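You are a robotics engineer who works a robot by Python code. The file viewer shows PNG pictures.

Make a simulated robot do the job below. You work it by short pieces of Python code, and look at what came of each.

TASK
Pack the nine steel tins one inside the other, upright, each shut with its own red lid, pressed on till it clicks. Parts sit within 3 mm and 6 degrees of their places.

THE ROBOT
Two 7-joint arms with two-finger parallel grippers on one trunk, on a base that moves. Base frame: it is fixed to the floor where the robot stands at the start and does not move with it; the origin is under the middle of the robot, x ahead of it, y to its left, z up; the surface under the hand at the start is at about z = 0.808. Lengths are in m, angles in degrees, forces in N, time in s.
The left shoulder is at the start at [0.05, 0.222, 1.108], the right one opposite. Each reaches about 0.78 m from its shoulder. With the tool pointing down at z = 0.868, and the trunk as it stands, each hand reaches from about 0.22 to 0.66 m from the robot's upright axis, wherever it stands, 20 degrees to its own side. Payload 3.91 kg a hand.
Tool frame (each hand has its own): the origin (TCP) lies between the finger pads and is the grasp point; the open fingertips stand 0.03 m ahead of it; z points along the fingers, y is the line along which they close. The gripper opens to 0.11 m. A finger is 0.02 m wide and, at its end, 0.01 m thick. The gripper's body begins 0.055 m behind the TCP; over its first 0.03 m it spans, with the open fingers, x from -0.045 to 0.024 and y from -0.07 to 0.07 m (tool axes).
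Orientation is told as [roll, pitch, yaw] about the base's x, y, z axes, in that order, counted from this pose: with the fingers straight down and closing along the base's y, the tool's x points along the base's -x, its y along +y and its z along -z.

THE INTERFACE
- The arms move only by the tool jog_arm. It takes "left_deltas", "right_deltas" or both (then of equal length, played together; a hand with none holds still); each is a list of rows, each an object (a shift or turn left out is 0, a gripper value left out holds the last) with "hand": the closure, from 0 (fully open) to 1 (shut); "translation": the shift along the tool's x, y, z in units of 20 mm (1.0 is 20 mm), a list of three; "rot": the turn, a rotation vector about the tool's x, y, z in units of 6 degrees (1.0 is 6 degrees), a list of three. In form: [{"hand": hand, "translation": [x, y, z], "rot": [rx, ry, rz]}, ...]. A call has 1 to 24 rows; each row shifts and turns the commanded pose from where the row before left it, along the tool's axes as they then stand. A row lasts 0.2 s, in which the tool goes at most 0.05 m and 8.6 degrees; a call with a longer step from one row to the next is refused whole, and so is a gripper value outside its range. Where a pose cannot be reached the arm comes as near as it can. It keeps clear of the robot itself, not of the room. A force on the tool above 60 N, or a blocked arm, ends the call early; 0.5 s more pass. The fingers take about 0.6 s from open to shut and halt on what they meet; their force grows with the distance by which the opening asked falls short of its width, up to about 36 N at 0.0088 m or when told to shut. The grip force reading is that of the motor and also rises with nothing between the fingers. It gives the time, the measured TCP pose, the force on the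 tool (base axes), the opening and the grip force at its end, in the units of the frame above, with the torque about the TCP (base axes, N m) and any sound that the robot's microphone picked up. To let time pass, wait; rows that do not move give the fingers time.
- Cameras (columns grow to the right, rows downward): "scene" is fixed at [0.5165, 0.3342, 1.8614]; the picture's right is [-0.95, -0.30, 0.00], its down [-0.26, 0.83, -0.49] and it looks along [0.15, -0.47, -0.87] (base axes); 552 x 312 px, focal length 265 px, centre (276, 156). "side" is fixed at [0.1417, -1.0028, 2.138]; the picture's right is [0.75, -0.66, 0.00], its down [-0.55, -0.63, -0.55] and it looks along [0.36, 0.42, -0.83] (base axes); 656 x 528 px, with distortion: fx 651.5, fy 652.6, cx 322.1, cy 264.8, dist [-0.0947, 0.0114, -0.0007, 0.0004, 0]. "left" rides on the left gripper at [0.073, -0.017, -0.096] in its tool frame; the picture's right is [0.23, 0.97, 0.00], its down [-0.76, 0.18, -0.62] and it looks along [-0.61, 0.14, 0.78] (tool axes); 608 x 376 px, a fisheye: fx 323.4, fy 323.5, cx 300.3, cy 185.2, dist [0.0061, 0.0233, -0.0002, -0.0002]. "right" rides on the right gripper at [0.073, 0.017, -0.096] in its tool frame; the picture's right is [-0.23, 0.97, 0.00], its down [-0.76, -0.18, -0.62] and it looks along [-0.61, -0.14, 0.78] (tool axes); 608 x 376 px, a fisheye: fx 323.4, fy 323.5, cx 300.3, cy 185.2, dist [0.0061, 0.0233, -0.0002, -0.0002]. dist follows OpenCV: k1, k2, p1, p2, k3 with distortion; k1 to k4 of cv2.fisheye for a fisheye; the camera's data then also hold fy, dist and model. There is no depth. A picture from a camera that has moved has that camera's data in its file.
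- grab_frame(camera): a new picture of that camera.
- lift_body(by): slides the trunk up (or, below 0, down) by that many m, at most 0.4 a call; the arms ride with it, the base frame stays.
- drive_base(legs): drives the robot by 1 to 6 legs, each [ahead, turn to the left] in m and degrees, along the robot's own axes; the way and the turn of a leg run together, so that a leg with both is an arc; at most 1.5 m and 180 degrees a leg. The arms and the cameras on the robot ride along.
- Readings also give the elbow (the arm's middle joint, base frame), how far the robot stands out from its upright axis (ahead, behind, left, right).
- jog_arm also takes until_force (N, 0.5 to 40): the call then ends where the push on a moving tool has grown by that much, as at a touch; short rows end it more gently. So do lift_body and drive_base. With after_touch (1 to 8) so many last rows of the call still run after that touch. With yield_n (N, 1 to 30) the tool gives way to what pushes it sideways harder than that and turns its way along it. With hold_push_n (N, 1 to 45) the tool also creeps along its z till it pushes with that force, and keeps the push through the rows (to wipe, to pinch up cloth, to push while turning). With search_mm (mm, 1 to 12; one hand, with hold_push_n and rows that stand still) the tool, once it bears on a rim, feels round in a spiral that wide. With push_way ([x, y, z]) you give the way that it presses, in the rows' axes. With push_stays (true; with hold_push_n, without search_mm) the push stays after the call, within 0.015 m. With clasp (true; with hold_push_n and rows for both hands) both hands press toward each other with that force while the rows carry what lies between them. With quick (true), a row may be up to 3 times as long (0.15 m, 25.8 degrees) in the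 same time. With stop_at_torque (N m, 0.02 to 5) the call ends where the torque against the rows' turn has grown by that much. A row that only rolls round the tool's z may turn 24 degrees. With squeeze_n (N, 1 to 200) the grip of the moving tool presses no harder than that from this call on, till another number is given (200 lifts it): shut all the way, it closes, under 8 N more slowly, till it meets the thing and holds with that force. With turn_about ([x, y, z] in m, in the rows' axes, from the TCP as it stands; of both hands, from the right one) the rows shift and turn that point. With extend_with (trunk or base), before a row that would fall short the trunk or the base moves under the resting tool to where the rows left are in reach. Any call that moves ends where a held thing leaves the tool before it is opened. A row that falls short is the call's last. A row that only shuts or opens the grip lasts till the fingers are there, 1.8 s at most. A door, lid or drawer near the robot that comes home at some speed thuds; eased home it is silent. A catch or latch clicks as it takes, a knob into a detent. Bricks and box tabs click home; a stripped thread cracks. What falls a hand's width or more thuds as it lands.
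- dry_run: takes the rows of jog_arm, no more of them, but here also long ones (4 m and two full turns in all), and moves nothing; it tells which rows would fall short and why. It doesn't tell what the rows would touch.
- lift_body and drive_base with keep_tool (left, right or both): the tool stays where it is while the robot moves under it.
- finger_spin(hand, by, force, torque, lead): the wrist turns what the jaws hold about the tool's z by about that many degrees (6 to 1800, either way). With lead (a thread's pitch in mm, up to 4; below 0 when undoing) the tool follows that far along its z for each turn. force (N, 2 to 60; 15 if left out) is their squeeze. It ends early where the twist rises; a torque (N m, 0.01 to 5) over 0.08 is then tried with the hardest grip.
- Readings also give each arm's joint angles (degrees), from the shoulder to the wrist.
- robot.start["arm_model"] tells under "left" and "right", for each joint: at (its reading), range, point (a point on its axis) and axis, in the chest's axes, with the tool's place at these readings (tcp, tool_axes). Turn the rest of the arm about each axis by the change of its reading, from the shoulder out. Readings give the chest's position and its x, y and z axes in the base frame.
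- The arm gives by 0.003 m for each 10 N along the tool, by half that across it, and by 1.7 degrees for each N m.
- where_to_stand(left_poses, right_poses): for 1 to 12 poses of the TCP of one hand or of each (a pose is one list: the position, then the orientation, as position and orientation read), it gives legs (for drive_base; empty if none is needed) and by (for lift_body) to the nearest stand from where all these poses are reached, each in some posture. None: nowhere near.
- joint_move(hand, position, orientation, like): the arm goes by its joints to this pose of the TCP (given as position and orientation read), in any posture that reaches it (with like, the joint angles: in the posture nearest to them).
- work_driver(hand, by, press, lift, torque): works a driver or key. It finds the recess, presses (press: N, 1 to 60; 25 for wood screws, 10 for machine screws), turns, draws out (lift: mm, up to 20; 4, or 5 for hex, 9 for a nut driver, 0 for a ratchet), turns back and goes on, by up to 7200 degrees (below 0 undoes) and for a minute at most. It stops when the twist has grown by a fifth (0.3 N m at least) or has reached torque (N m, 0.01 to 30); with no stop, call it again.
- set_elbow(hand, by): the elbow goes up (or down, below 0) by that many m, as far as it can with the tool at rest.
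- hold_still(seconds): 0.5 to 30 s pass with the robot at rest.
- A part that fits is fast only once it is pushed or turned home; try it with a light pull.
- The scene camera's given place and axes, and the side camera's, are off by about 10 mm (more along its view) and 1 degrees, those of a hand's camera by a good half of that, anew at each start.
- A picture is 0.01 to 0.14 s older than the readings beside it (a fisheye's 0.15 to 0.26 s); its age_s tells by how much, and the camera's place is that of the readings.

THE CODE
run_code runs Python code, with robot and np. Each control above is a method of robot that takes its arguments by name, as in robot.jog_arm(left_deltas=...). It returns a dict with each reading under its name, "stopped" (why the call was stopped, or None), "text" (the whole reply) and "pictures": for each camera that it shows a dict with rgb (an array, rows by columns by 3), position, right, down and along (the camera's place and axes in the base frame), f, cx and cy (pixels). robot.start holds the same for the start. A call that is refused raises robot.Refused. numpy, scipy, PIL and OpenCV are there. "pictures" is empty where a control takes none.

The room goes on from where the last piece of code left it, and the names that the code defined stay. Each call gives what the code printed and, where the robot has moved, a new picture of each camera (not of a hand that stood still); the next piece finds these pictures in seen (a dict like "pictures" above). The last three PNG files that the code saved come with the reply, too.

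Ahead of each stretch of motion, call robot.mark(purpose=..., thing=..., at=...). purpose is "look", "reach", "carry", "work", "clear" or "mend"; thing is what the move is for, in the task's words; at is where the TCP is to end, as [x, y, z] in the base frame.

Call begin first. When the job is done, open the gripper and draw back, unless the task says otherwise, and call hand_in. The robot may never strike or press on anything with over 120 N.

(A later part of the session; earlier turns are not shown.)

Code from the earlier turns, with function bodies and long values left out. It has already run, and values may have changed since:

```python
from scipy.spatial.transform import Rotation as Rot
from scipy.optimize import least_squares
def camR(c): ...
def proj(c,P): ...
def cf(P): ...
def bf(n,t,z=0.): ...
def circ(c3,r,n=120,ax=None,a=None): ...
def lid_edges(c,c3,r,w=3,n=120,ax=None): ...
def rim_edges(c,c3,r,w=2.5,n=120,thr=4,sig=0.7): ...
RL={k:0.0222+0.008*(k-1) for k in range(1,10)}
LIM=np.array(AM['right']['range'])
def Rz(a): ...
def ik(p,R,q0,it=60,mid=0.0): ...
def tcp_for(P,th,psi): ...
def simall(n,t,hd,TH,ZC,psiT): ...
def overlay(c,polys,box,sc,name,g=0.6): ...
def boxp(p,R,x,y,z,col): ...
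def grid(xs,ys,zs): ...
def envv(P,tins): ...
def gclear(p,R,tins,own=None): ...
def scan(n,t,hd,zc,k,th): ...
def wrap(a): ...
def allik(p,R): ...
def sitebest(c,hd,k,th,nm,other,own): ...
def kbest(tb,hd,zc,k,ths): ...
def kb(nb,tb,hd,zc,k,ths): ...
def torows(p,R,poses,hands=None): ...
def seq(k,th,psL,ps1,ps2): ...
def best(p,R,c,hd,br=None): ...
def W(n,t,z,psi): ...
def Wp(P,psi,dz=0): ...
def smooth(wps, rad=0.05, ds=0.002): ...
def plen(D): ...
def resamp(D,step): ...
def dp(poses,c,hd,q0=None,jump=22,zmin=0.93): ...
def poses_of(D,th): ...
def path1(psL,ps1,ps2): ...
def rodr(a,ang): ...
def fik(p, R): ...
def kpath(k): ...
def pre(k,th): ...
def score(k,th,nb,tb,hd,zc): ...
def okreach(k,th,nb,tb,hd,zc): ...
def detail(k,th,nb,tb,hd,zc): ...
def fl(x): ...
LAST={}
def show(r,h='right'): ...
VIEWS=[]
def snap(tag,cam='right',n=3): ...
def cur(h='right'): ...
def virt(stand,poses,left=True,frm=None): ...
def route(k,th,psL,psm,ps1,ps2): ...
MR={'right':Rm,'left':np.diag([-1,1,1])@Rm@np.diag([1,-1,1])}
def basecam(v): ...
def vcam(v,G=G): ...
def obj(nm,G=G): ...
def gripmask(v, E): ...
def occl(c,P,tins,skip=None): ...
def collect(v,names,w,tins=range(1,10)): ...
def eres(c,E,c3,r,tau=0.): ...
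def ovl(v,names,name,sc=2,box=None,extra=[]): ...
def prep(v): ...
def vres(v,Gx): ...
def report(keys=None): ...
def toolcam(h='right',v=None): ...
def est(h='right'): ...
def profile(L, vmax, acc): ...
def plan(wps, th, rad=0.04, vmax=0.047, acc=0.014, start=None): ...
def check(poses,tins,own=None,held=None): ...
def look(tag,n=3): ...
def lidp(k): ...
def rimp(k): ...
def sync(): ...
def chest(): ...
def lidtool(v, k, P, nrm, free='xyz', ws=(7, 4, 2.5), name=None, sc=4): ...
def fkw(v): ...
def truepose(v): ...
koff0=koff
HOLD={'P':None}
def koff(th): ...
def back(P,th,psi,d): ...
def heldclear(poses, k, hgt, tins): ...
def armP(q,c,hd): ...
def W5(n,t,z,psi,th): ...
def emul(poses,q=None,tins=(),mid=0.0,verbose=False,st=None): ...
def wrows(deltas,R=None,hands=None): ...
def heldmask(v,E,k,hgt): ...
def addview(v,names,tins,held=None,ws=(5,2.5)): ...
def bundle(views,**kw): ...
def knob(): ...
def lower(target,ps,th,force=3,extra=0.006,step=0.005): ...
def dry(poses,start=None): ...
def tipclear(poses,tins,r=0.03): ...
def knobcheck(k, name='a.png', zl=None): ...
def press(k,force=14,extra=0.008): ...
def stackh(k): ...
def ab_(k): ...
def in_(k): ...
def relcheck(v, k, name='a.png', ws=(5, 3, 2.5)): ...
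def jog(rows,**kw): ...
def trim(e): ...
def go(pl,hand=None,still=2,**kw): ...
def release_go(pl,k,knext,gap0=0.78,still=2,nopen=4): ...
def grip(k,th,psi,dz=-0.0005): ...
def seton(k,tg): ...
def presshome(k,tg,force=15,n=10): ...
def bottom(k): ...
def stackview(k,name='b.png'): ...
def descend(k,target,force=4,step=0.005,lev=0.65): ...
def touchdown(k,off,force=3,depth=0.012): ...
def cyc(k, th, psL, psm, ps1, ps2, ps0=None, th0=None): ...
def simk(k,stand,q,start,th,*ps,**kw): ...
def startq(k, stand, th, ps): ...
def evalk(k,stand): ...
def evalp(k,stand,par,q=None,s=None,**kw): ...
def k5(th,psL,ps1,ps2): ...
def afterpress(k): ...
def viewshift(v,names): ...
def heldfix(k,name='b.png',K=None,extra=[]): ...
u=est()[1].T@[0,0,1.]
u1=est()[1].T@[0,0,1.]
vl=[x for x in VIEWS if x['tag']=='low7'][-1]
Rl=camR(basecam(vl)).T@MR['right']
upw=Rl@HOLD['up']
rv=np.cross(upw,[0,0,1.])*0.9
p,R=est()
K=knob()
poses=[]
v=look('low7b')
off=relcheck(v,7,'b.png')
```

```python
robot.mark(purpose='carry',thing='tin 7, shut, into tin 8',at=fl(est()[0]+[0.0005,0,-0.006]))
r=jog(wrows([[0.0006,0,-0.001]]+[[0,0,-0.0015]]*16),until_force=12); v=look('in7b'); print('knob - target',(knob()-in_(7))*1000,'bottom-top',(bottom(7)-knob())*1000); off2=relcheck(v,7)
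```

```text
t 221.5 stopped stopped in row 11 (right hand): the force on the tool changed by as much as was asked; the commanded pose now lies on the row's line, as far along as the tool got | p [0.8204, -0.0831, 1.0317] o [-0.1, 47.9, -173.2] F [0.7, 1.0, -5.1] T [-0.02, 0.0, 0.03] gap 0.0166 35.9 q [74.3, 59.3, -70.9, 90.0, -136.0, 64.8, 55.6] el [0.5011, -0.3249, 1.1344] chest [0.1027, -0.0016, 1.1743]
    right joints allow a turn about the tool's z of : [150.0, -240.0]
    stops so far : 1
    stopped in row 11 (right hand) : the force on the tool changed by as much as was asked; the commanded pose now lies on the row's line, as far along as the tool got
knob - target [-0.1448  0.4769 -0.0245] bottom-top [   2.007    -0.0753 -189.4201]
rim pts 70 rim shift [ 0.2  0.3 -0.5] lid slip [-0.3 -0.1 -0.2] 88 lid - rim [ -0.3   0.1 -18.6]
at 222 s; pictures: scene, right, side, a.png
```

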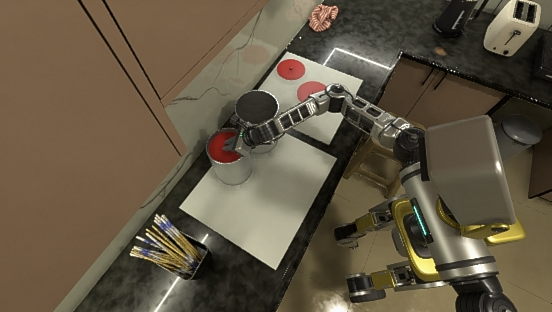

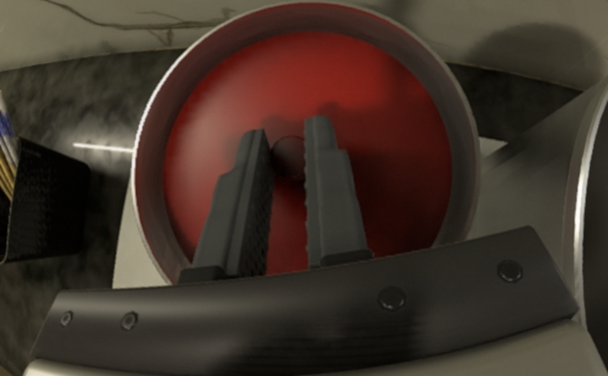

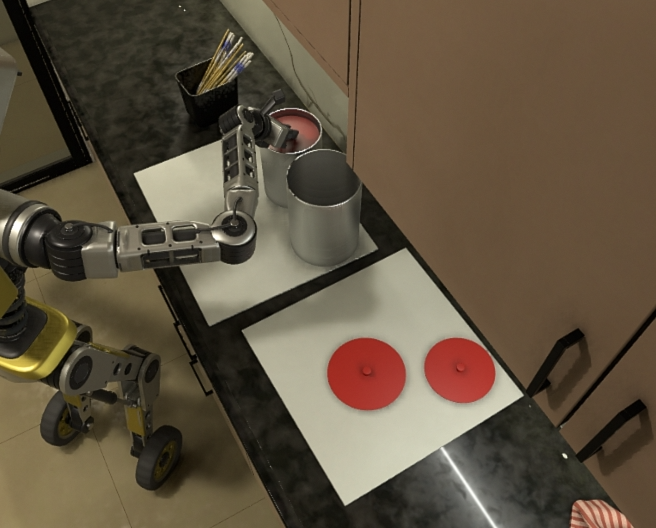

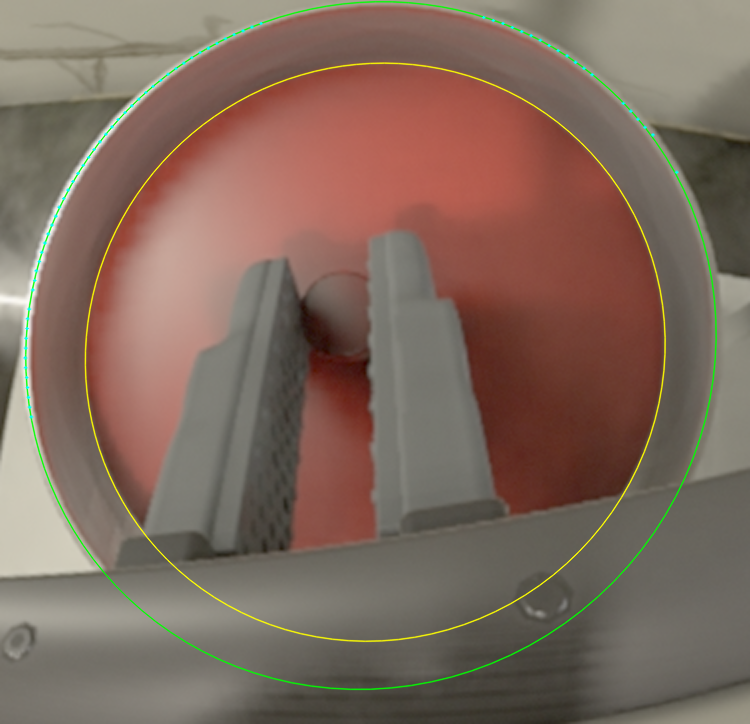

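```python
HP=HOLD['P']; HOLD['P']=None
q0=np.array(LAST['r']['right_joint angles'],float); c,hd=chest(); print(cf(c),hd,LAST['r']['robot x, y, heading'],cf(np.r_[LAST['r']['robot x, y, heading'][:2],0]))
def paths8(th,psL,ps1,ps2):
    L=lidp(8); T=rimp(8)+[0,0,.0025]
    a=[W5(.85,-.30,1.10,psL*0.7,th),W5(.90,-.52,0.97,psL,th),Wp(L,psL,0.06),Wp(L,psL,0)]
    b=[Wp(L,psL,0.08),W5(.89,-.48,1.0,psL,th),W5(.85,-.30,1.11,psL*0.7,th),Wp(T,ps1,0.08),Wp(T,ps1)]
    c=[np.r_[T[:2],ab_(8)[2]+.03,ps1],Wp(ab_(8),ps2,0.03),Wp(in_(8),ps2)]
    return a,b,c
def paths9(th,psL,ps1,th0,ps0):
    L=lidp(9); T=rimp(9)+[0,0,.0025]
    a=[np.r_[T[:2],1.09,ps0,th0],W5(.77,-.30,1.08,psL*.7,th),Wp(L,psL,0.07),Wp(L,psL,0)]
    b=[Wp(L,psL,0.09),W5(.75,-.34,1.10,psL*.7,th),Wp(T,ps1,0.06),Wp(T,ps1)]
    return a,b
def run(stand,ws,ths,q,s,tins):
    st=(bf(stand[0],stand[1],stand[3]),stand[2]); o=[]
    for w,th in zip(ws,ths):
        pl=plan(w,th,rad=0.05,acc=0.03,start=s); s=pl[1][-1]; q,cl,mm,q2,em=emul(pl[1],q,tins,st=st); o.append((cl[:2],mm[:2],int(em*1000),int(q[3])))
    return q,s,o
for t_ in (-0.10,-0.14,-0.18):
  for h in (28,35,42):
    stand=(0.10,t_,h,1.174); s=tcp_for(bf(.82,-.05,1.11),45,-5)
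    q,e=ik(Rz(h).T@(s[0]-bf(stand[0],stand[1],stand[3])),Rz(h).T@s[1],q0,it=40)
    q,s,o=run(stand,paths8(44,-38,5,-8),[44]*3,q,s,[8,9]); print(t_,h,o)
    q,s,o=run(stand,paths9(33,-35,-8,44,-8),[33]*2,q,s,[9]); print('        ',o)
```

```text
[0.1007 0.02   1.1743] 26.42411819327659 [0.1016, -0.0012, 26.2] [0.0996 0.0202 0.    ]
-0.1 28 [((0.125, 'counter'), (2, 'j4'), 5, 5), ((0.08, 'cabR'), (0, 'j4'), 112, 2), ((-0.009, 'cabM'), (0, 'j4'), 129, 2)]
         [((0.078, 'cabR'), (0, 'j4'), 157, 2), ((0.031, 'cabR'), (0, 'j4'), 158, 2)]
-0.1 35 [((0.127, 'counter'), (5, 'j4'), 0, 8), ((0.109, 'T9'), (22, 'j3'), 0, 79), ((0.028, 'cabM'), (11, 'j6'), 0, 103)]
         [((0.136, 'T9'), (16, 'j2'), 0, 98), ((0.113, 'cabR'), (16, 'j2'), 0, 93)]
-0.1 42 [((0.127, 'counter'), (0, 'j1'), 3, 14), ((0.112, 'T9'), (5, 'j3'), 0, 86), ((0.028, 'cabM'), (8, 'j6'), 0, 108)]
         [((0.136, 'T9'), (0, 'j2'), 0, 97), ((0.113, 'cabR'), (0, 'j2'), 0, 98)]
-0.14 28 [((0.127, 'counter'), (24, 'j6'), 0, 33), ((0.11, 'T9'), (25, 'j6'), 0, 59), ((0.0, 'cabM'), (0, 'j4'), 118, 2)]
         [((0.092, 'cabR'), (0, 'j4'), 166, 2), ((0.036, 'cabR'), (0, 'j4'), 167, 2)]
-0.14 35 [((0.127, 'counter'), (24, 'j6'), 0, 36), ((0.105, 'T9'), (26, 'j6'), 0, 70), ((0.028, 'cabM'), (10, 'j6'), 0, 100)]
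         [((0.136, 'T9'), (21, 'j6'), 0, 103), ((0.113, 'cabR'), (16, 'j6'), 0, 90)]
-0.14 42 [((0.127, 'counter'), (3, 'j3'), 0, 36), ((0.086, 'T9'), (10, 'j3'), 0, 79), ((0.028, 'cabM'), (0, 'j6'), 0, 105)]
         [((0.136, 'T9'), (13, 'j2'), 0, 102), ((0.113, 'cabR'), (8, 'j6'), 0, 96)]
-0.18 28 [((0.127, 'counter'), (23, 'j6'), 0, 43), ((0.115, 'T9'), (22, 'j6'), 0, 46), ((0.029, 'cabM'), (14, 'j6'), 28, 88)]
         [((0.135, 'T9'), (17, 'j6'), 0, 105), ((0.113, 'cabR'), (12, 'j6'), 0, 78)]
-0.18 35 [((0.127, 'counter'), (22, 'j6'), 0, 47), ((0.106, 'T9'), (22, 'j6'), 0, 60), ((-0.002, 'cabM'), (0, 'j4'), 123, 2)]
         [((0.089, 'wall'), (0, 'j4'), 180, 2), ((0.037, 'cabR'), (0, 'j4'), 182, 2)]
-0.18 42 [((0.127, 'counter'), (11, 'j3'), 0, 48), ((0.1, 'T9'), (19, 'j3'), 0, 70), ((0.028, 'cabM'), (6, 'j6'), 0, 102)]
         [((0.136, 'T9'), (14, 'j2'), 0, 107), ((0.113, 'cabR'), (13, 'j2'), 0, 92)]
at 222 s; pictures: none, as the robot has not moved
```

```python
def emul2(poses,q,sts,tins):
    Q=[];cl=(9,);em=0
    for (p,R),(c,hd) in zip(poses,sts):
        Rb=Rz(hd); q,e=ik(Rb.T@(p-c),Rb.T@R,q,it=10); P,el=armP(q,c,hd); o=envv(P,tins); cl=min(cl,min((round(float(v.min()-0.05),3),k) for k,v in o.items())); Q.append(q); em=max(em,e)
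    Q=np.array(Q); return Q,cl,em
def run(stand,ws,ths,q,s,tins):
    st=(bf(stand[0],stand[1],stand[3]),stand[2]); o=[]
    for w,th in zip(ws,ths):
        pl=plan(w,th,rad=0.05,acc=0.02,vmax=0.03,start=s); s=pl[1][-1]; Q,cl,em=emul2(pl[1],q,[st]*99,tins); q=Q[-1]; m=np.minimum(Q-LIM[:,0],LIM[:,1]-Q).min(0)
        o.append('j4min %d lim j%d:%d e%d'%(Q[:,3].min(),m.argmin()+1,m.min(),em*1000))
    return q,s,o
for t_ in (-0.12,-0.14,-0.16):
  for h in (34,37,40):
    stand=(0.10,t_,h,1.174); s=tcp_for(bf(.82,-.05,1.11),45,-5)
    q,e=ik(Rz(h).T@(s[0]-bf(stand[0],stand[1],stand[3])),Rz(h).T@s[1],q0,it=40)
    q,s,o=run(stand,paths8(44,-38,10,-2),[44]*3,q,s,[8,9])
    q,s,o2=run(stand,paths9(33,-35,-2,44,-2),[33]*2,q,s,[9]); print(t_,h,o,o2)
# base manoeuvre with the tool at rest
def baseway(legs,n0,t0,h0,z,step=0.02):
    c=bf(n0,t0,z); h=h0; out=[]
    for d,a in legs:
        m=int(max(abs(d)/step,abs(a)/3))+1
        for i in range(m):
            hm=np.radians(h+a/m/2); c=c+d/m*np.array([np.cos(hm),np.sin(hm),0]); h+=a/m; out.append((c,h))
    return out
sts=baseway([[0,51.5],[-0.16,0],[0,-41]],0.1007,0.02,26.4,1.174); print(cf(sts[-1][0]),sts[-1][1])
for kp,ps in (((.833,.095,1.07),7),((.82,0,1.11),5),((.82,-.05,1.11),10),((.82,.05,1.11),20)):
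    s=tcp_for(bf(*kp),45,ps); q,e=ik(Rz(26.4).T@(s[0]-c),Rz(26.4).T@s[1],q0,it=40)
    Q,cl,em=emul2([s]*len(sts),q,sts,[8,9]); print(kp,ps,Q.min(0).round(),Q.max(0).round(),Q[-1].round(),cl,round(em,4))
```

```text
-0.12 34 ['j4min 27 lim j6:25 e0', 'j4min 33 lim j6:28 e0', 'j4min 44 lim j6:13 e0'] ['j4min 100 lim j2:21 e0', 'j4min 90 lim j2:20 e0']
-0.12 37 ['j4min 28 lim j3:17 e0', 'j4min 33 lim j3:12 e0', 'j4min 49 lim j6:12 e0'] ['j4min 100 lim j2:14 e0', 'j4min 92 lim j2:14 e0']
-0.12 40 ['j4min 27 lim j3:1 e0', 'j4min 33 lim j3:0 e0', 'j4min 54 lim j6:5 e0'] ['j4min 100 lim j2:13 e0', 'j4min 94 lim j2:11 e0']
-0.14 34 ['j4min 36 lim j6:24 e0', 'j4min 40 lim j6:26 e0', 'j4min 37 lim j6:12 e0'] ['j4min 99 lim j6:22 e0', 'j4min 88 lim j6:18 e0']
-0.14 37 ['j4min 36 lim j3:22 e0', 'j4min 40 lim j3:20 e0', 'j4min 44 lim j6:11 e0'] ['j4min 101 lim j2:18 e0', 'j4min 91 lim j2:17 e0']
-0.14 40 ['j4min 36 lim j3:6 e0', 'j4min 40 lim j3:0 e0', 'j4min 49 lim j6:9 e0'] ['j4min 102 lim j2:12 e0', 'j4min 93 lim j2:11 e0']
-0.16 34 ['j4min 41 lim j6:23 e0', 'j4min 45 lim j6:25 e0', 'j4min 28 lim j6:12 e0'] ['j4min 97 lim j6:21 e0', 'j4min 86 lim j6:16 e0']
-0.16 37 ['j4min 42 lim j6:23 e0', 'j4min 46 lim j6:25 e0', 'j4min 37 lim j6:11 e0'] ['j4min 100 lim j2:21 e0', 'j4min 89 lim j6:17 e0']
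-0.16 40 ['j4min 42 lim j3:12 e0', 'j4min 46 lim j3:15 e0', 'j4min 43 lim j6:9 e0'] ['j4min 102 lim j2:15 e0', 'j4min 91 lim j2:14 e0']
[ 0.1008 -0.14    1.174 ] 36.90000000000002
(0.833, 0.095, 1.07) 7 [  76.   46.  -79.   73. -136.   59.   39.] [  85.  147.  -64.  110. -110.   81.   61.] [  84.   46.  -67.   73. -136.   79.   53.] (0.117, 'T9') 0.0
(0.82, 0, 1.11) 5 [  83.   64.  -97.   91. -129.   69.   13.] [ 118.  147.  -62.  110. -105.   94.   60.] [ 109.   64.  -97.   91. -120.   76.   60.] (0.131, 'T9') 0.0
(0.82, -0.05, 1.11) 10 [  82.   75. -107.   97. -127.   64.   -4.] [127. 147. -54. 110. -96.  97.  51.] [ 120.   75. -107.   97. -115.   71.   51.] (0.131, 'T9') 0.0
(0.82, 0.05, 1.11) 20 [  83.   61.  -85.   84. -117.   64.    5.] [109. 147. -64. 107. -95.  83.  43.] [ 100.   61.  -85.   84. -116.   70.   43.] (0.138, 'T9') 0.0
at 222 s; pictures: none, as the robot has not moved
```

```python
for legs in ([[0,51.5],[-0.16,0],[0,-41]],[[0,45],[-0.16,0],[0,-35]],[[-0.03,45],[-0.10,6],[-0.04,-41]]):
  sts=baseway(legs,0.1007,0.02,26.4,1.174); print(legs,cf(sts[-1][0]),sts[-1][1])
  for kp,ps in (((.833,.095,1.07),7),((.833,.095,1.07),-10),((.833,.095,1.07),25),((.833,.095,1.11),7)):
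    s=tcp_for(bf(*kp),45,ps); q,e=ik(Rz(26.4).T@(s[0]-c),Rz(26.4).T@s[1],q0,it=40)
    Q,cl,em=emul2([s]*len(sts),q,sts,[8,9]); print('  ',kp,ps,Q[:,1].round()[10:28:2],Q[np.argmax(Q[:,1])].round(),Q[-1].round(),cl,round(em,4))
```

```text
[[0, 51.5], [-0.16, 0], [0, -41]] [ 0.1008 -0.14    1.174 ] 36.90000000000002
   (0.833, 0.095, 1.07) 7 [115. 125. 134. 143. 144. 139. 133. 127. 121.] [  85.  147.  -79.  108. -110.   59.   39.] [  84.   46.  -67.   73. -136.   79.   53.] (0.117, 'T9') 0.0
   (0.833, 0.095, 1.07) -10 [108. 118. 128. 137. 139. 133. 127. 120. 114.] [  82.  142.  -78.  110. -121.   71.   63.] [  85.   38.  -67.   65. -145.   89.   66.] (0.112, 'T9') 0.0
   (0.833, 0.095, 1.07) 25 [120. 129. 138. 146. 145. 140. 135. 130. 124.] [ 100.  147.  -77.  101. -100.   66.    6.] [  94.   54.  -84.   75. -116.   62.   38.] (0.123, 'T9') 0.0
   (0.833, 0.095, 1.11) 7 [113. 122. 131. 140. 141. 136. 131. 125. 119.] [  90.  144.  -71.  106. -109.   71.   34.] [  87.   44.  -64.   71. -136.   83.   49.] (0.129, 'T9') 0.0
[[0, 45], [-0.16, 0], [0, -35]] [ 0.0827 -0.139   1.174 ] 36.40000000000002
   (0.833, 0.095, 1.07) 7 [114. 124. 133. 135. 129. 122. 116. 109.  98.] [  81.  138.  -77.  110. -111.   60.   45.] [  84.   44.  -66.   68. -136.   77.   49.] (0.122, 'T9') 0.0
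   (0.833, 0.095, 1.07) -10 [107. 117. 127. 128. 122. 115. 108. 101.  90.] [  80.  132.  -75.  111. -122.   74.   66.] [  86.   36.  -67.   59. -145.   86.   63.] (0.121, 'T9') 0.0
   (0.833, 0.095, 1.07) 25 [119. 128. 136. 138. 133. 127. 121. 115. 104.] [ 83. 141. -78. 103. -92.  51.  13.] [  82.   50.  -63.   69. -124.   67.   29.] (0.119, 'T9') 0.0
   (0.833, 0.095, 1.11) 7 [112. 121. 130. 132. 126. 120. 113. 106.  96.] [  88.  135.  -70.  107. -111.   71.   39.] [  88.   42.  -64.   65. -135.   80.   46.] (0.138, 'T9') 0.0
[[-0.03, 45], [-0.1, 6], [-0.04, -41]] [ 0.0665 -0.1419  1.174 ] 36.39999999999998
   (0.833, 0.095, 1.07) 7 [110. 119. 128. 131. 128. 126. 119. 108.  96.] [  80.  132.  -76.  106. -113.   60.   46.] [  85.   42.  -66.   61. -136.   74.   46.] (0.125, 'T9') 0.0001
   (0.833, 0.095, 1.07) -10 [103. 112. 121. 124. 122. 119. 112. 101.  88.] [  79.  126.  -74.  106. -123.   75.   67.] [  87.   33.  -67.   52. -145.   82.   60.] (0.125, 'T9') 0.0
   (0.833, 0.095, 1.07) 25 [115. 123. 131. 134. 132. 130. 124. 114. 102.] [ 82. 135. -78. 100. -94.  51.  16.] [  83.   47.  -63.   63. -123.   65.   25.] (0.121, 'T9') 0.0001
   (0.833, 0.095, 1.11) 7 [108. 117. 125. 128. 126. 123. 117. 106.  94.] [  87.  129.  -70.  104. -112.   72.   41.] [  89.   40.  -65.   59. -135.   77.   43.] (0.141, 'T9') 0.0001
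at 222 s; pictures: none, as the robot has not moved
```

```python
HOLD['P']=None
p,R=est(); th=np.degrees(np.arccos(-R[2,2])); K=p+R@koff(th); print(K,th)
pl=plan([np.r_[K[:2],1.05,6,th],np.r_[K[:2],1.105,0,45]],45,rad=0.02,acc=0.014); n=len(pl[1])
print(n,check(pl[1],[8,9],8),emul(pl[1],None,[8,9]))
robot.mark(purpose='clear',thing='tin 7, shut',at=fl(pl[1][-1][0])); robot.jog_arm(right_deltas=[{'hand':0.78}])
go(pl,hand=[0.78,0.78,0.72]+[0.67]*n)
v=look('over7in8')
def nestcheck(v,k,name='a.png'):
    # lid k and rim k+1 from one hand picture
    c=vcam(v); c['rgb']=v['rgb']; c3,r=obj('T%d'%(k+1)); c3=c3.copy(); P=in_(k).copy()
    for w in (5,3,2.5):
        E=rim_edges(c,c3,r,w,200,thr=3,sig=1.2); E=E[gripmask(v,E)]
        so=least_squares(lambda x:np.r_[eres(c,E,c3+x,r)/0.7,x/[.003,.003,.001]],np.zeros(3),loss='cauchy',x_scale=1e-3); c3=c3+so.x
    P[2]+=c3[2]-rimp(k+1)[2]
    for w in (5,3,2.5):
        E2=lid_edges(c,P,RL[k],w,160); E2=E2[gripmask(v,E2)]
        if len(E2)<10: break
        so=least_squares(lambda x:eres(c,E2,P+np.r_[x,0],RL[k])/0.5,np.zeros(2),loss='cauchy',x_scale=1e-3); P=P+np.r_[so.x,0]
    print('rim pts',len(E),'shift',((c3-rimp(k+1))*1000).round(1),'lid pts',len(E2),'lid - rim',((P-c3)*1000).round(1))
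    uv=proj(c,circ(c3,r+0.008)); b=np.r_[np.maximum(uv.min(0),0),np.minimum(uv.max(0),[608,376])].astype(int)
    overlay(c,[(circ(c3,r),(0,255,0)),(E,(0,255,255),1),(circ(P,RL[k]),(255,255,0)),(E2,(0,255,255),1),(circ(P+[0,0,.0135],.0093),(255,255,0))],tuple(b),max(1,int(1000/(b[2]-b[0]))),name,g=0.6)
nestcheck(v,7); knobcheck(7,'b.png')
```

```text
[ 0.8353 -0.0816  1.0017] 47.92650717362445
5 (0.024, 'T8', 0) (array([  87.,   53.,  -68.,   84., -130.,   83.,   52.]), (0.099, 'T9', 0), (28, 'j5', 0), 59, np.float64(0.0))
t 225.2 stopped None | p [0.824, -0.0842, 1.1338] o [-0.4, 44.5, 179.7] F [-0.6, 0.0, -0.2] T [0.0, 0.0, 0.02] gap 0.0362 0.1 q [86.5, 53.1, -66.5, 83.2, -130.2, 82.4, 51.1] el [0.5205, -0.2954, 1.1722] chest [0.1014, -0.0025, 1.1752]
    left_mean force : [0.06, 0.04, 0.14]
    right_mean force : [-0.03, -0.27, -0.12]
    right joints allow a turn about the tool's z of : [140.0, -230.0]
    stops so far : 1
rim pts 68 shift [ 1.8 -0.4  0.8] lid pts 80 lid - rim [ -0.2   0.1 -19.1]
at 225 s; pictures: scene, right, side, a.png, b.png
```

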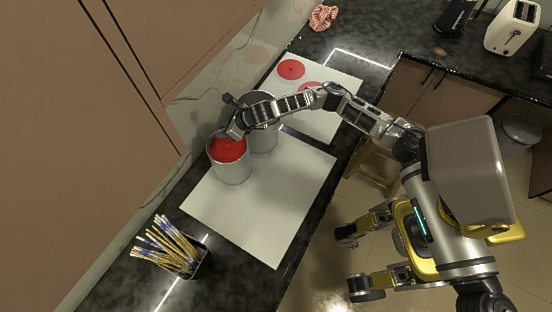

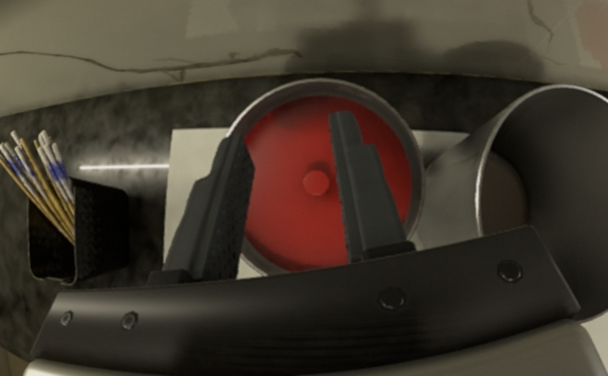

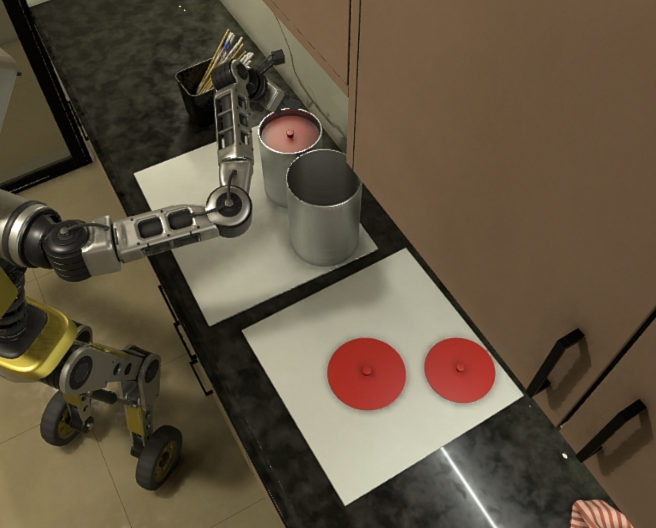

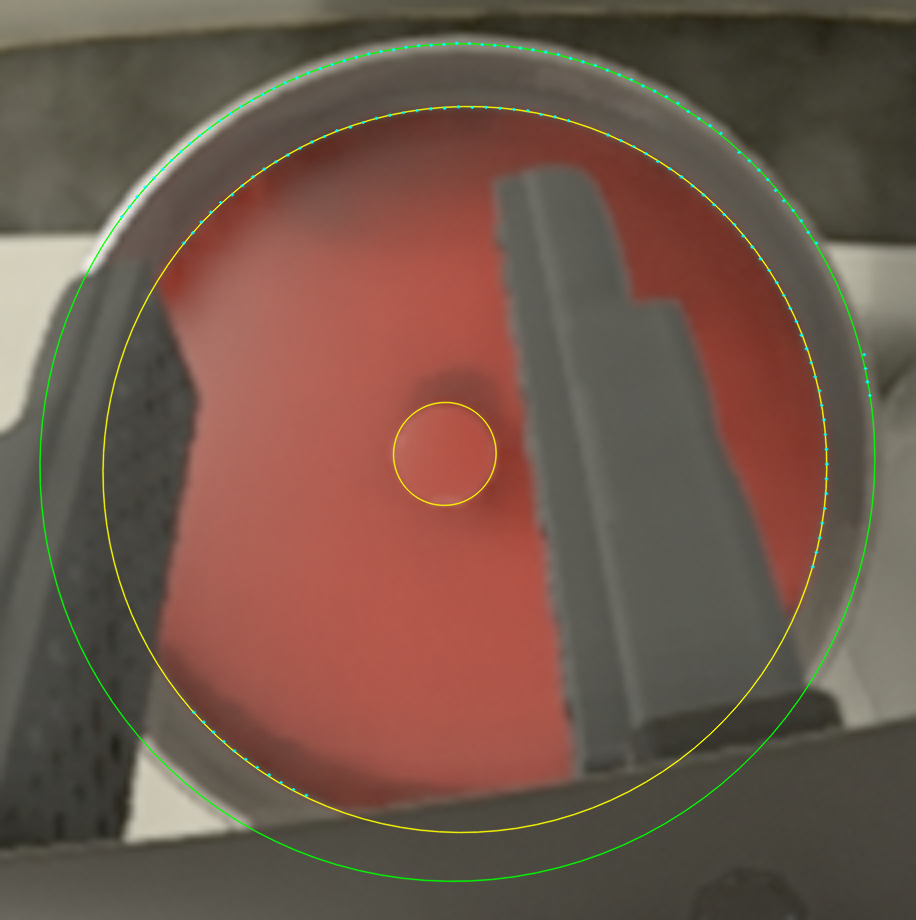

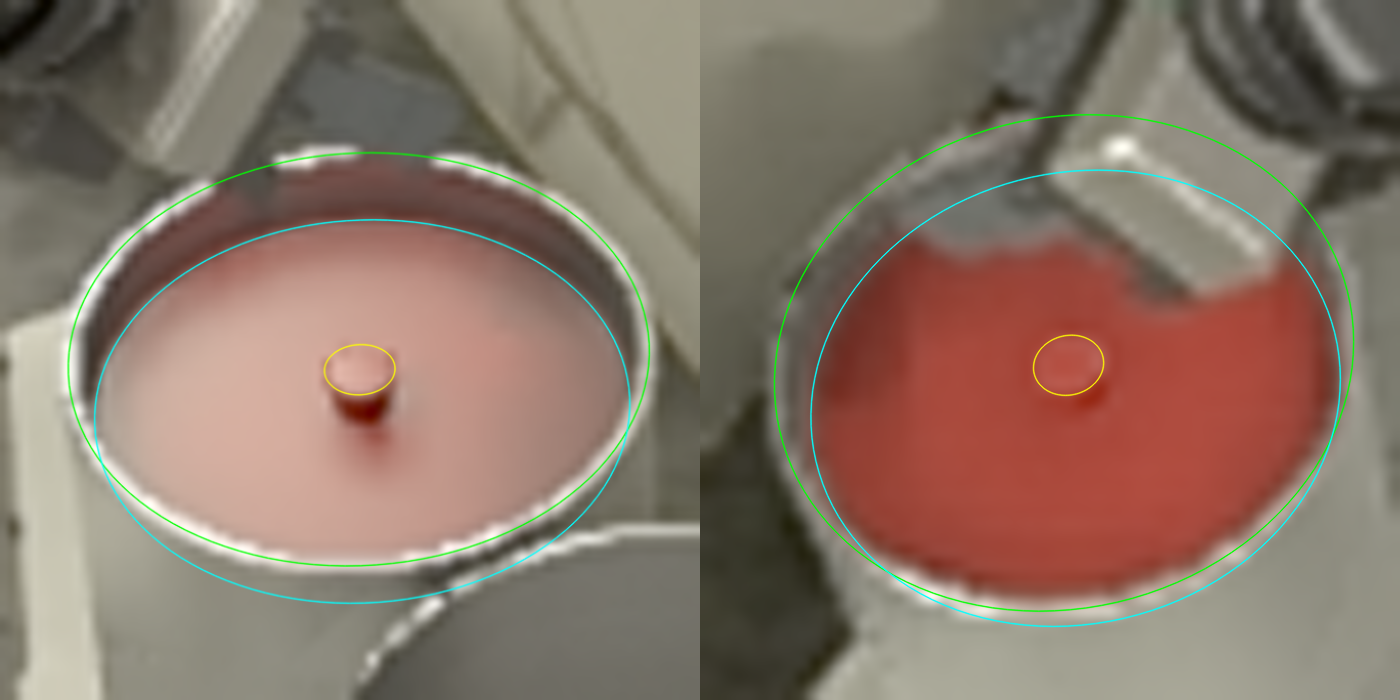

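```python
addview(v,['T8','T9'],[8,9],ws=(4,2.5)); print(viewshift(v,list(v['E'])))
robot.mark(purpose='reach',thing='lid of tin 8 (from the smallest)',at=fl(tcp_for(lidp(8),44,-38)[0]))
r=robot.drive_base(legs=[[-0.007,50.5],[-0.155,0],[0,-40.5]],keep_tool='right'); show(r); LAST['view']=None
print(r['robot x, y, heading'],cf(chest()[0]),chest()[1],r['left_position'],r['stands out'])
```

```text
over7in8 {'T8': 41, 'T9': 36} [ 0.2  0.7  0.2 -2.3  0.1 -0.4] 0.19
T8 [835.4  -82.67] [0.4  0.35]
T9 [ 782.93 -267.74] [0.42 0.37]
{'T8': array([ 1.5, -0.1]), 'T9': array([1. , 0.1])}
t 242.2 stopped None | p [0.8231, -0.0725, 1.1329] o [-0.3, 44.3, -179.3] F [-0.6, 0.3, 0.9] T [0.04, 0.01, -0.02] gap 0.0362 0.1 q [87.8, 40.5, -65.4, 65.1, -138.9, 84.7, 54.2] el [0.5337, -0.2983, 1.173] chest [0.0614, -0.1603, 1.174]
    stops so far : 1
[0.0641, -0.1597, 37.8] [ 0.0937 -0.1438  1.174 ] 37.96543472761823 [0.1193, 0.3015, 1.1491] [0.693, 0.293, 0.58, 0.47]
at 242 s; pictures: scene, right, left, side
```

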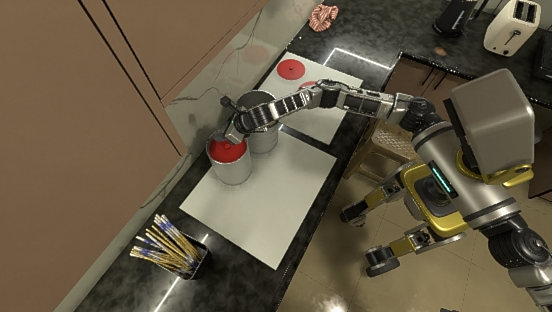

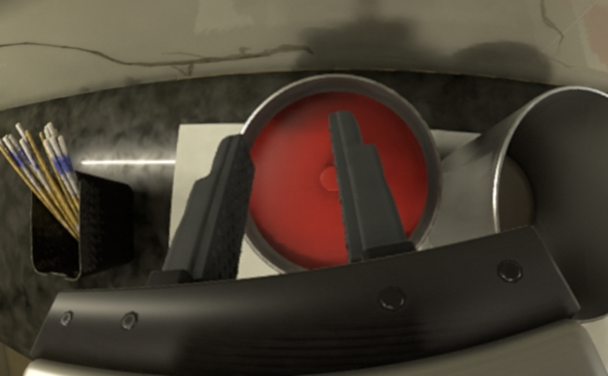

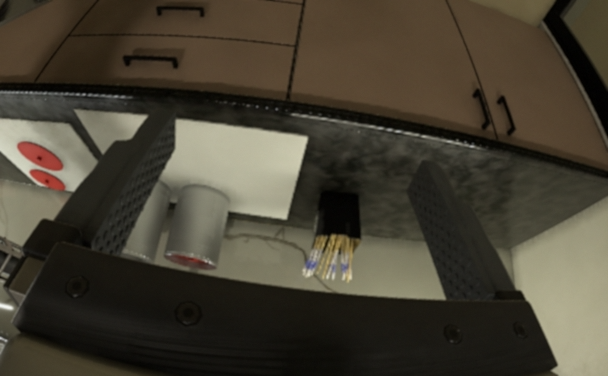

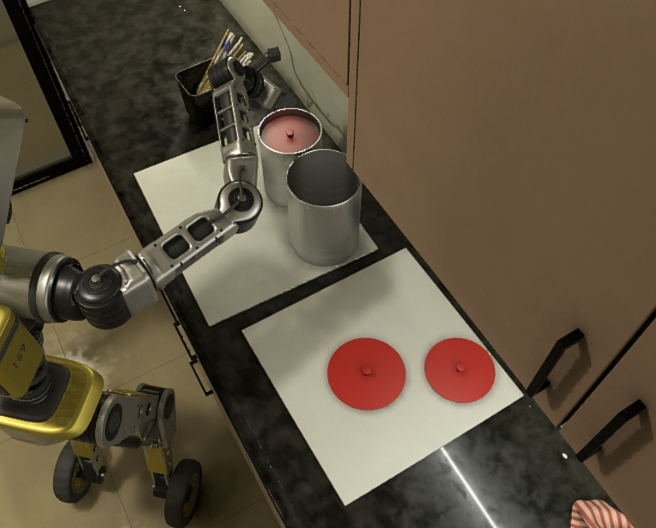

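```python
v=look('afterdrive8')
c=vcam(v); c['rgb']=v['rgb']
for j in (8,9):
    c3,r_=obj('T%d'%j); c0=c3.copy()
    for w in (10,6,3):
        E=rim_edges(c,c3,r_,w,200,thr=3,sig=1.2); E=E[gripmask(v,E)]
        so=least_squares(lambda x:np.r_[eres(c,E,c3+np.r_[x,0],r_)/0.7],np.zeros(2),loss='cauchy',x_scale=1e-3); c3=c3+np.r_[so.x,0]
    print(j,len(E),(c3-c0)*1000)
print(cur()[0],est()[0])
ovl(v,['T8','T9'],'a.png')
L=lidp(8); c,hd=chest(); stand=(*cf(c)[:2],hd,c[2]); q0=np.array(LAST['r']['right_joint angles'],float)
for th8 in (42,44):
  for psL in (-30,-38,-45):
    q,s,o=run(stand,paths8(th8,psL,10,0),[th8]*3,q0,est(),[8,9]); print(th8,psL,o)
```

```text
8 69 [ 0.0451 -0.4629  0.    ]
9 63 [-0.1958  0.3678  0.    ]
[ 0.8231 -0.0725  1.1329] [ 0.8224 -0.0718  1.1318]
42 -30 ['j4min 28 lim j3:12 e0', 'j4min 33 lim j3:8 e0', 'j4min 36 lim j6:11 e0']
42 -38 ['j4min 30 lim j6:23 e0', 'j4min 35 lim j3:22 e0', 'j4min 36 lim j6:11 e0']
42 -45 ['j4min 29 lim j6:21 e0', 'j4min 34 lim j6:23 e0', 'j4min 36 lim j6:10 e0']
44 -30 ['j4min 31 lim j3:11 e0', 'j4min 36 lim j3:6 e0', 'j4min 41 lim j6:12 e0']
44 -38 ['j4min 33 lim j6:23 e0', 'j4min 38 lim j3:22 e0', 'j4min 41 lim j6:12 e0']
44 -45 ['j4min 32 lim j6:21 e0', 'j4min 37 lim j6:24 e0', 'j4min 41 lim j6:11 e0']
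at 242 s; pictures: a.png
```

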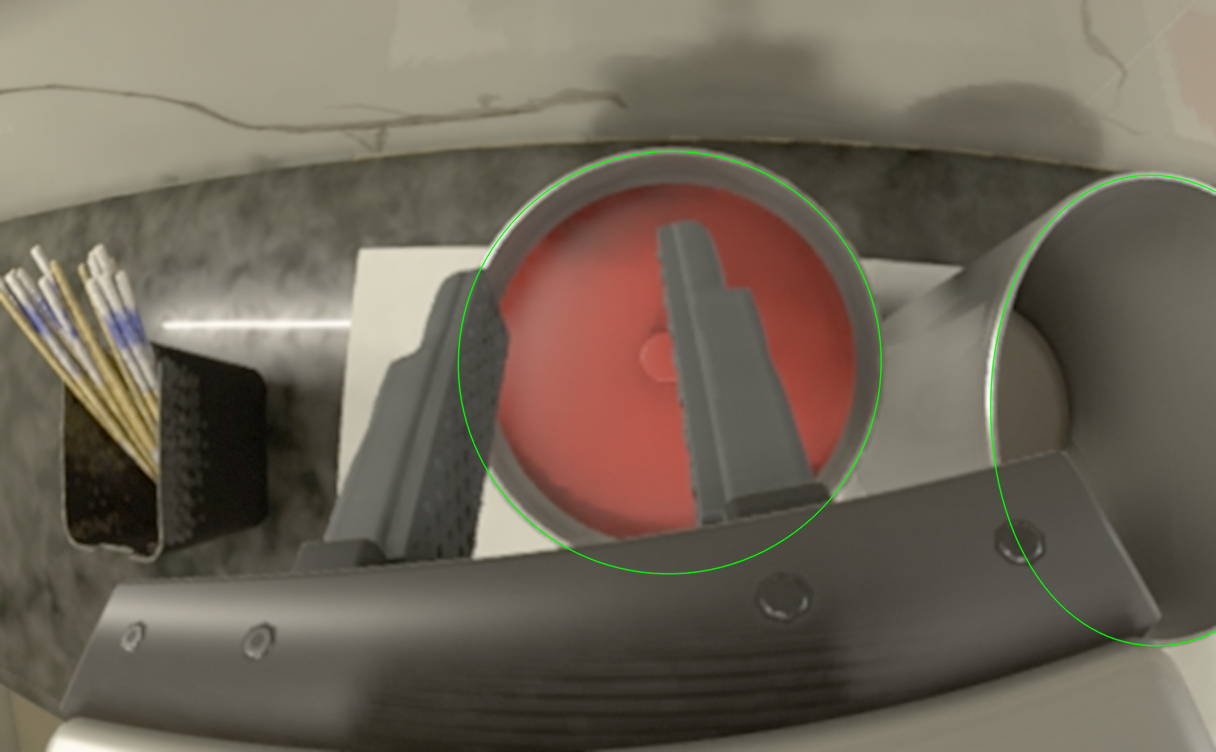

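```python
addview(v,['T8','T9'],[8,9],ws=(4,2.5)); L=lidp(8)
wps=[W5(.845,-.28,1.105,-24,43),W5(.90,-.53,0.96,-39,43),Wp(L,-40,0.065),Wp(L,-40,0.022)]
pl=plan(wps,43,rad=0.05,acc=0.012); P2=pl[1]+[tcp_for(L-[0,0,0.002],43,-40)]
print(len(pl[1]),check(P2,[8,9]),tipclear(pl[1],[8,9]),emul(P2,None,[8,9]),dry(P2))
assert len(pl[1])<=23 and check(P2,[8,9])[0]>0.025 and tipclear(pl[1],[8,9])[0]>0.03 and 'every' in dry(P2)
robot.mark(purpose='reach',thing='lid of tin 8 (from the smallest)',at=fl(P2[-1][0]))
go(pl)
v=look('hoverL8'); addview(v,['L8','L9'],[8,9])
p,R=est(); print('hover err',(p+R@koff0(43)-lidp(8))*1000,viewshift(v,list(v['E'])))
```

```text
afterdrive8 {'T8': 40, 'T9': 37} [-0.1 -0.  -0.1 -0.4 -0.4 -0.6] 0.14
T8 [835.45 -82.8 ] [0.39 0.34]
T9 [ 782.87 -267.59] [0.4  0.35]
20 (0.038, 'counter', 20) (0.054, 9, 3) (array([  53.,   82., -119.,   31.,  -54.,   16.,   30.]), (0.128, 'counter', 20), (23, 'j6', 4), 108, np.float64(0.0)) every row is in reach
t 246.7 stopped None | p [0.7619, -0.727, 0.873] o [-0.2, 42.7, 140.2] F [-0.4, 0.0, -0.1] T [-0.01, 0.0, 0.0] gap 0.0362 0.1 q [56.7, 87.4, -111.8, 37.9, -72.8, 19.0, 39.9] el [0.44, -0.526, 1.1508] chest [0.0613, -0.1602, 1.1741]
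    left_mean force : [0.0, 0.21, -0.09]
    right_mean force : [-0.01, 0.0, -0.27]
    right joints allow a turn about the tool's z of : [130.0, -210.0]
    stops so far : 1
hoverL8 {'L8': 74} [ 0.   0.   0.  -0.   0.1 -0. ] 0.14
L8 [ 770.18 -738.21] [0.37 0.36]
L9 [ 609.16 -607.06] [0.3  0.29]
hover err [ 1.7485  1.9663 20.7712] {'L8': array([-0.1,  0.2])}
at 247 s; pictures: scene, right, side
```

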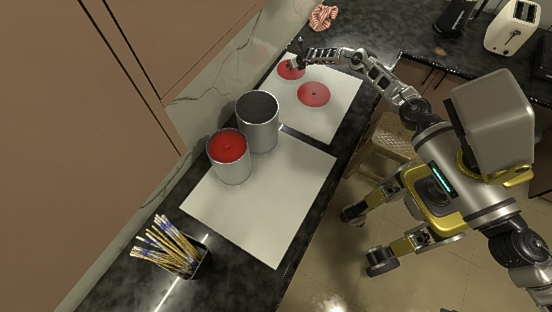

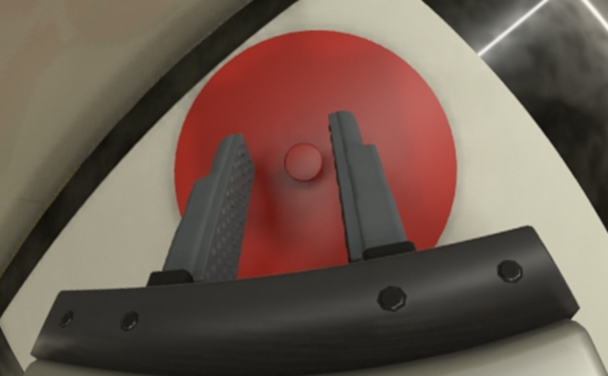

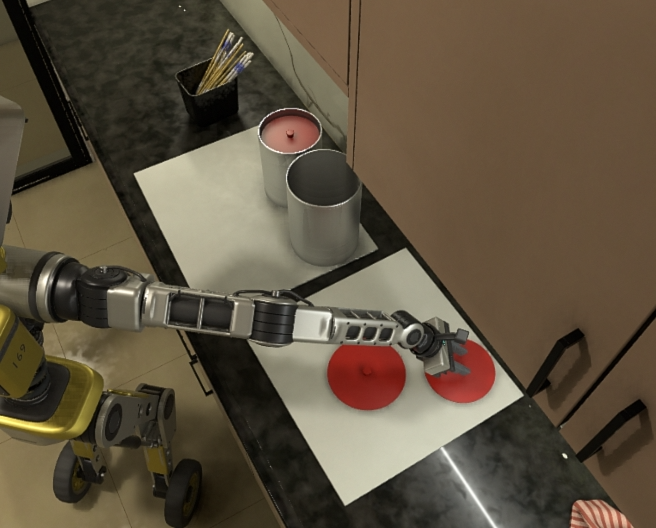

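```python
v=grip(8,43,-40)
tg=rimp(8)+[0,0,0.0025]; L=knob()
w2=[Wp(L,-40,0.07),W5(.895,-.50,1.01,-38,43),W5(.85,-.30,1.115,-24,43),Wp(tg,8,0.08),Wp(tg,8,0.012)]
pl=plan(w2,43,rad=0.045,acc=0.013); print(len(pl[1]),check(pl[1],[8,9],8),heldclear(pl[1],8,0.012,[9]),emul(pl[1],None,[8,9]),dry(pl[1]))
```

```text
t 248.4 stopped None | p [0.7611, -0.7306, 0.8509] o [0.1, 43.4, 139.9] F [0.6, -1.0, -0.1] T [-0.02, -0.01, 0.02] gap 0.0169 36.4 q [50.4, 83.3, -112.7, 33.5, -63.3, 16.0, 36.7] el [0.4494, -0.5156, 1.1341] chest [0.0614, -0.1602, 1.1741]
    left_mean force : [0.11, -0.06, 0.18]
    right_mean force : [-0.05, -0.02, -0.01]
    right joints allow a turn about the tool's z of : [150.0, -210.0]
    stops so far : 1
lid in tool [-11.1438   0.2625  31.5193] planned [-11.0715   0.      31.7355] (109, np.float64(0.20774064978360285)) world [ 0.7945 -0.4487 -0.4104]
22 (0.052, 'T9', 21) (0.026, 9, 20) (array([  79.,   46.,  -64.,   71., -137.,   76.,   51.]), (0.104, 'T9', 21), (25, 'j6', 13), 107, np.float64(0.0001)) every row is in reach
at 248 s; pictures: scene, right, side, a.png
```

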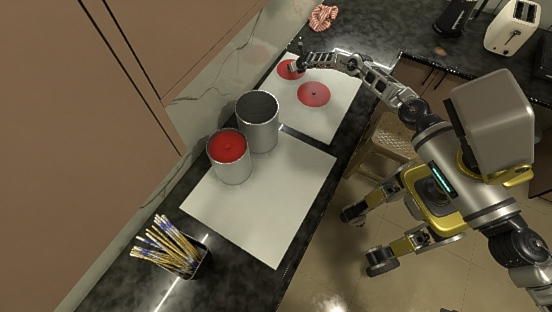

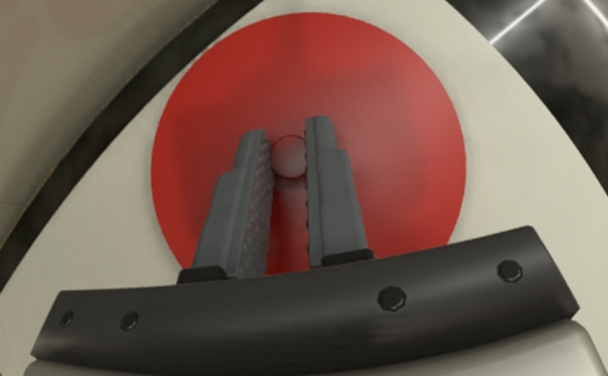

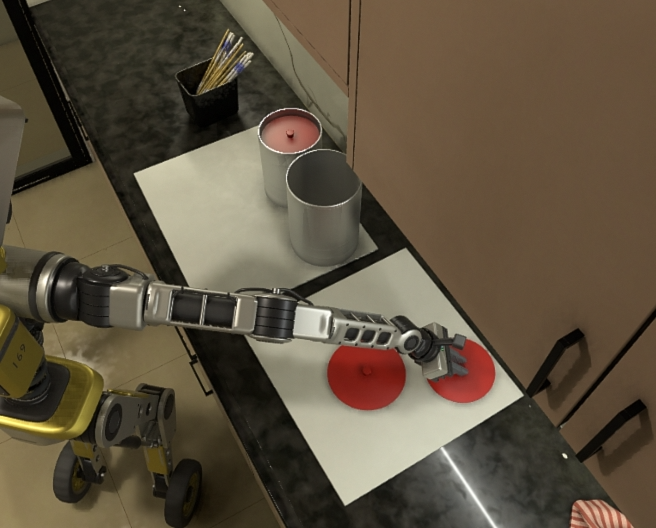

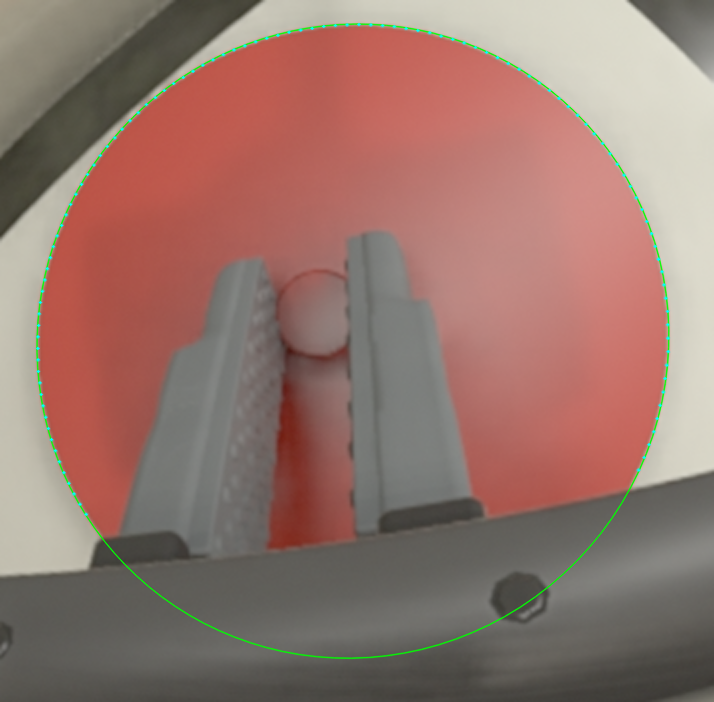

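```python
w2=[Wp(L,-40,0.07),W5(.895,-.50,1.01,-38,43),W5(.85,-.30,1.115,-24,43),Wp(tg,8,0.088),Wp(tg,8,0.012)]
pl=plan(w2,43.3,rad=0.04,acc=0.013); hc=heldclear(pl[1],8,0.012,[9]); print(len(pl[1]),hc); assert len(pl[1])<=23 and hc[0]>0.024
robot.mark(purpose='carry',thing='lid of tin 8 (from the smallest)',at=fl(pl[1][-1][0]))
go(pl)
v=look('hoverT8'); print('hover',(knob()-tg)*1000,'tcp-only',(cur()[0]+cur()[1]@HOLD['P']-tg)*1000)
o=lidtool(v,8,HOLD['P'],HOLD['up'],'xyzt'); print('slip',(o[0]-HOLD['P'])*1000,o[1],HOLD['up'],o[2:])
heldfix(8)
```

```text
22 (0.026, 9, 20)
t 253.3 stopped None | p [0.8245, -0.0847, 1.0701] o [0.0, 43.2, -172.1] F [0.6, 0.4, 0.0] T [-0.01, 0.02, -0.03] gap 0.0169 36.0 q [79.4, 46.7, -64.4, 70.9, -136.2, 76.2, 50.8] el [0.5293, -0.336, 1.1431] chest [0.0615, -0.1601, 1.1735]
    left_mean force : [-0.08, 0.08, 0.03]
    right_mean force : [-0.04, 0.0, -0.6]
    right joints allow a turn about the tool's z of : [140.0, -230.0]
    stops so far : 1
hover [ 2.5258 -0.6814 14.0054] tcp-only [ 2.4225 -0.3139 15.2378]
slip [0.1198 0.4682 0.4062] [ 0.6891  0.0118 -0.7245] [ 0.6868  0.0017 -0.7268] (109, np.float64(0.32854481204342434))
side 69 seen - reading [ 0.  -1.1  0. ] seen - tin [ 2.5 -1.8]
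scene 90 seen - reading [ 0.9 -0.   0. ] seen - tin [ 3.4 -0.7]
at 253 s; pictures: scene, right, side, b.png
```

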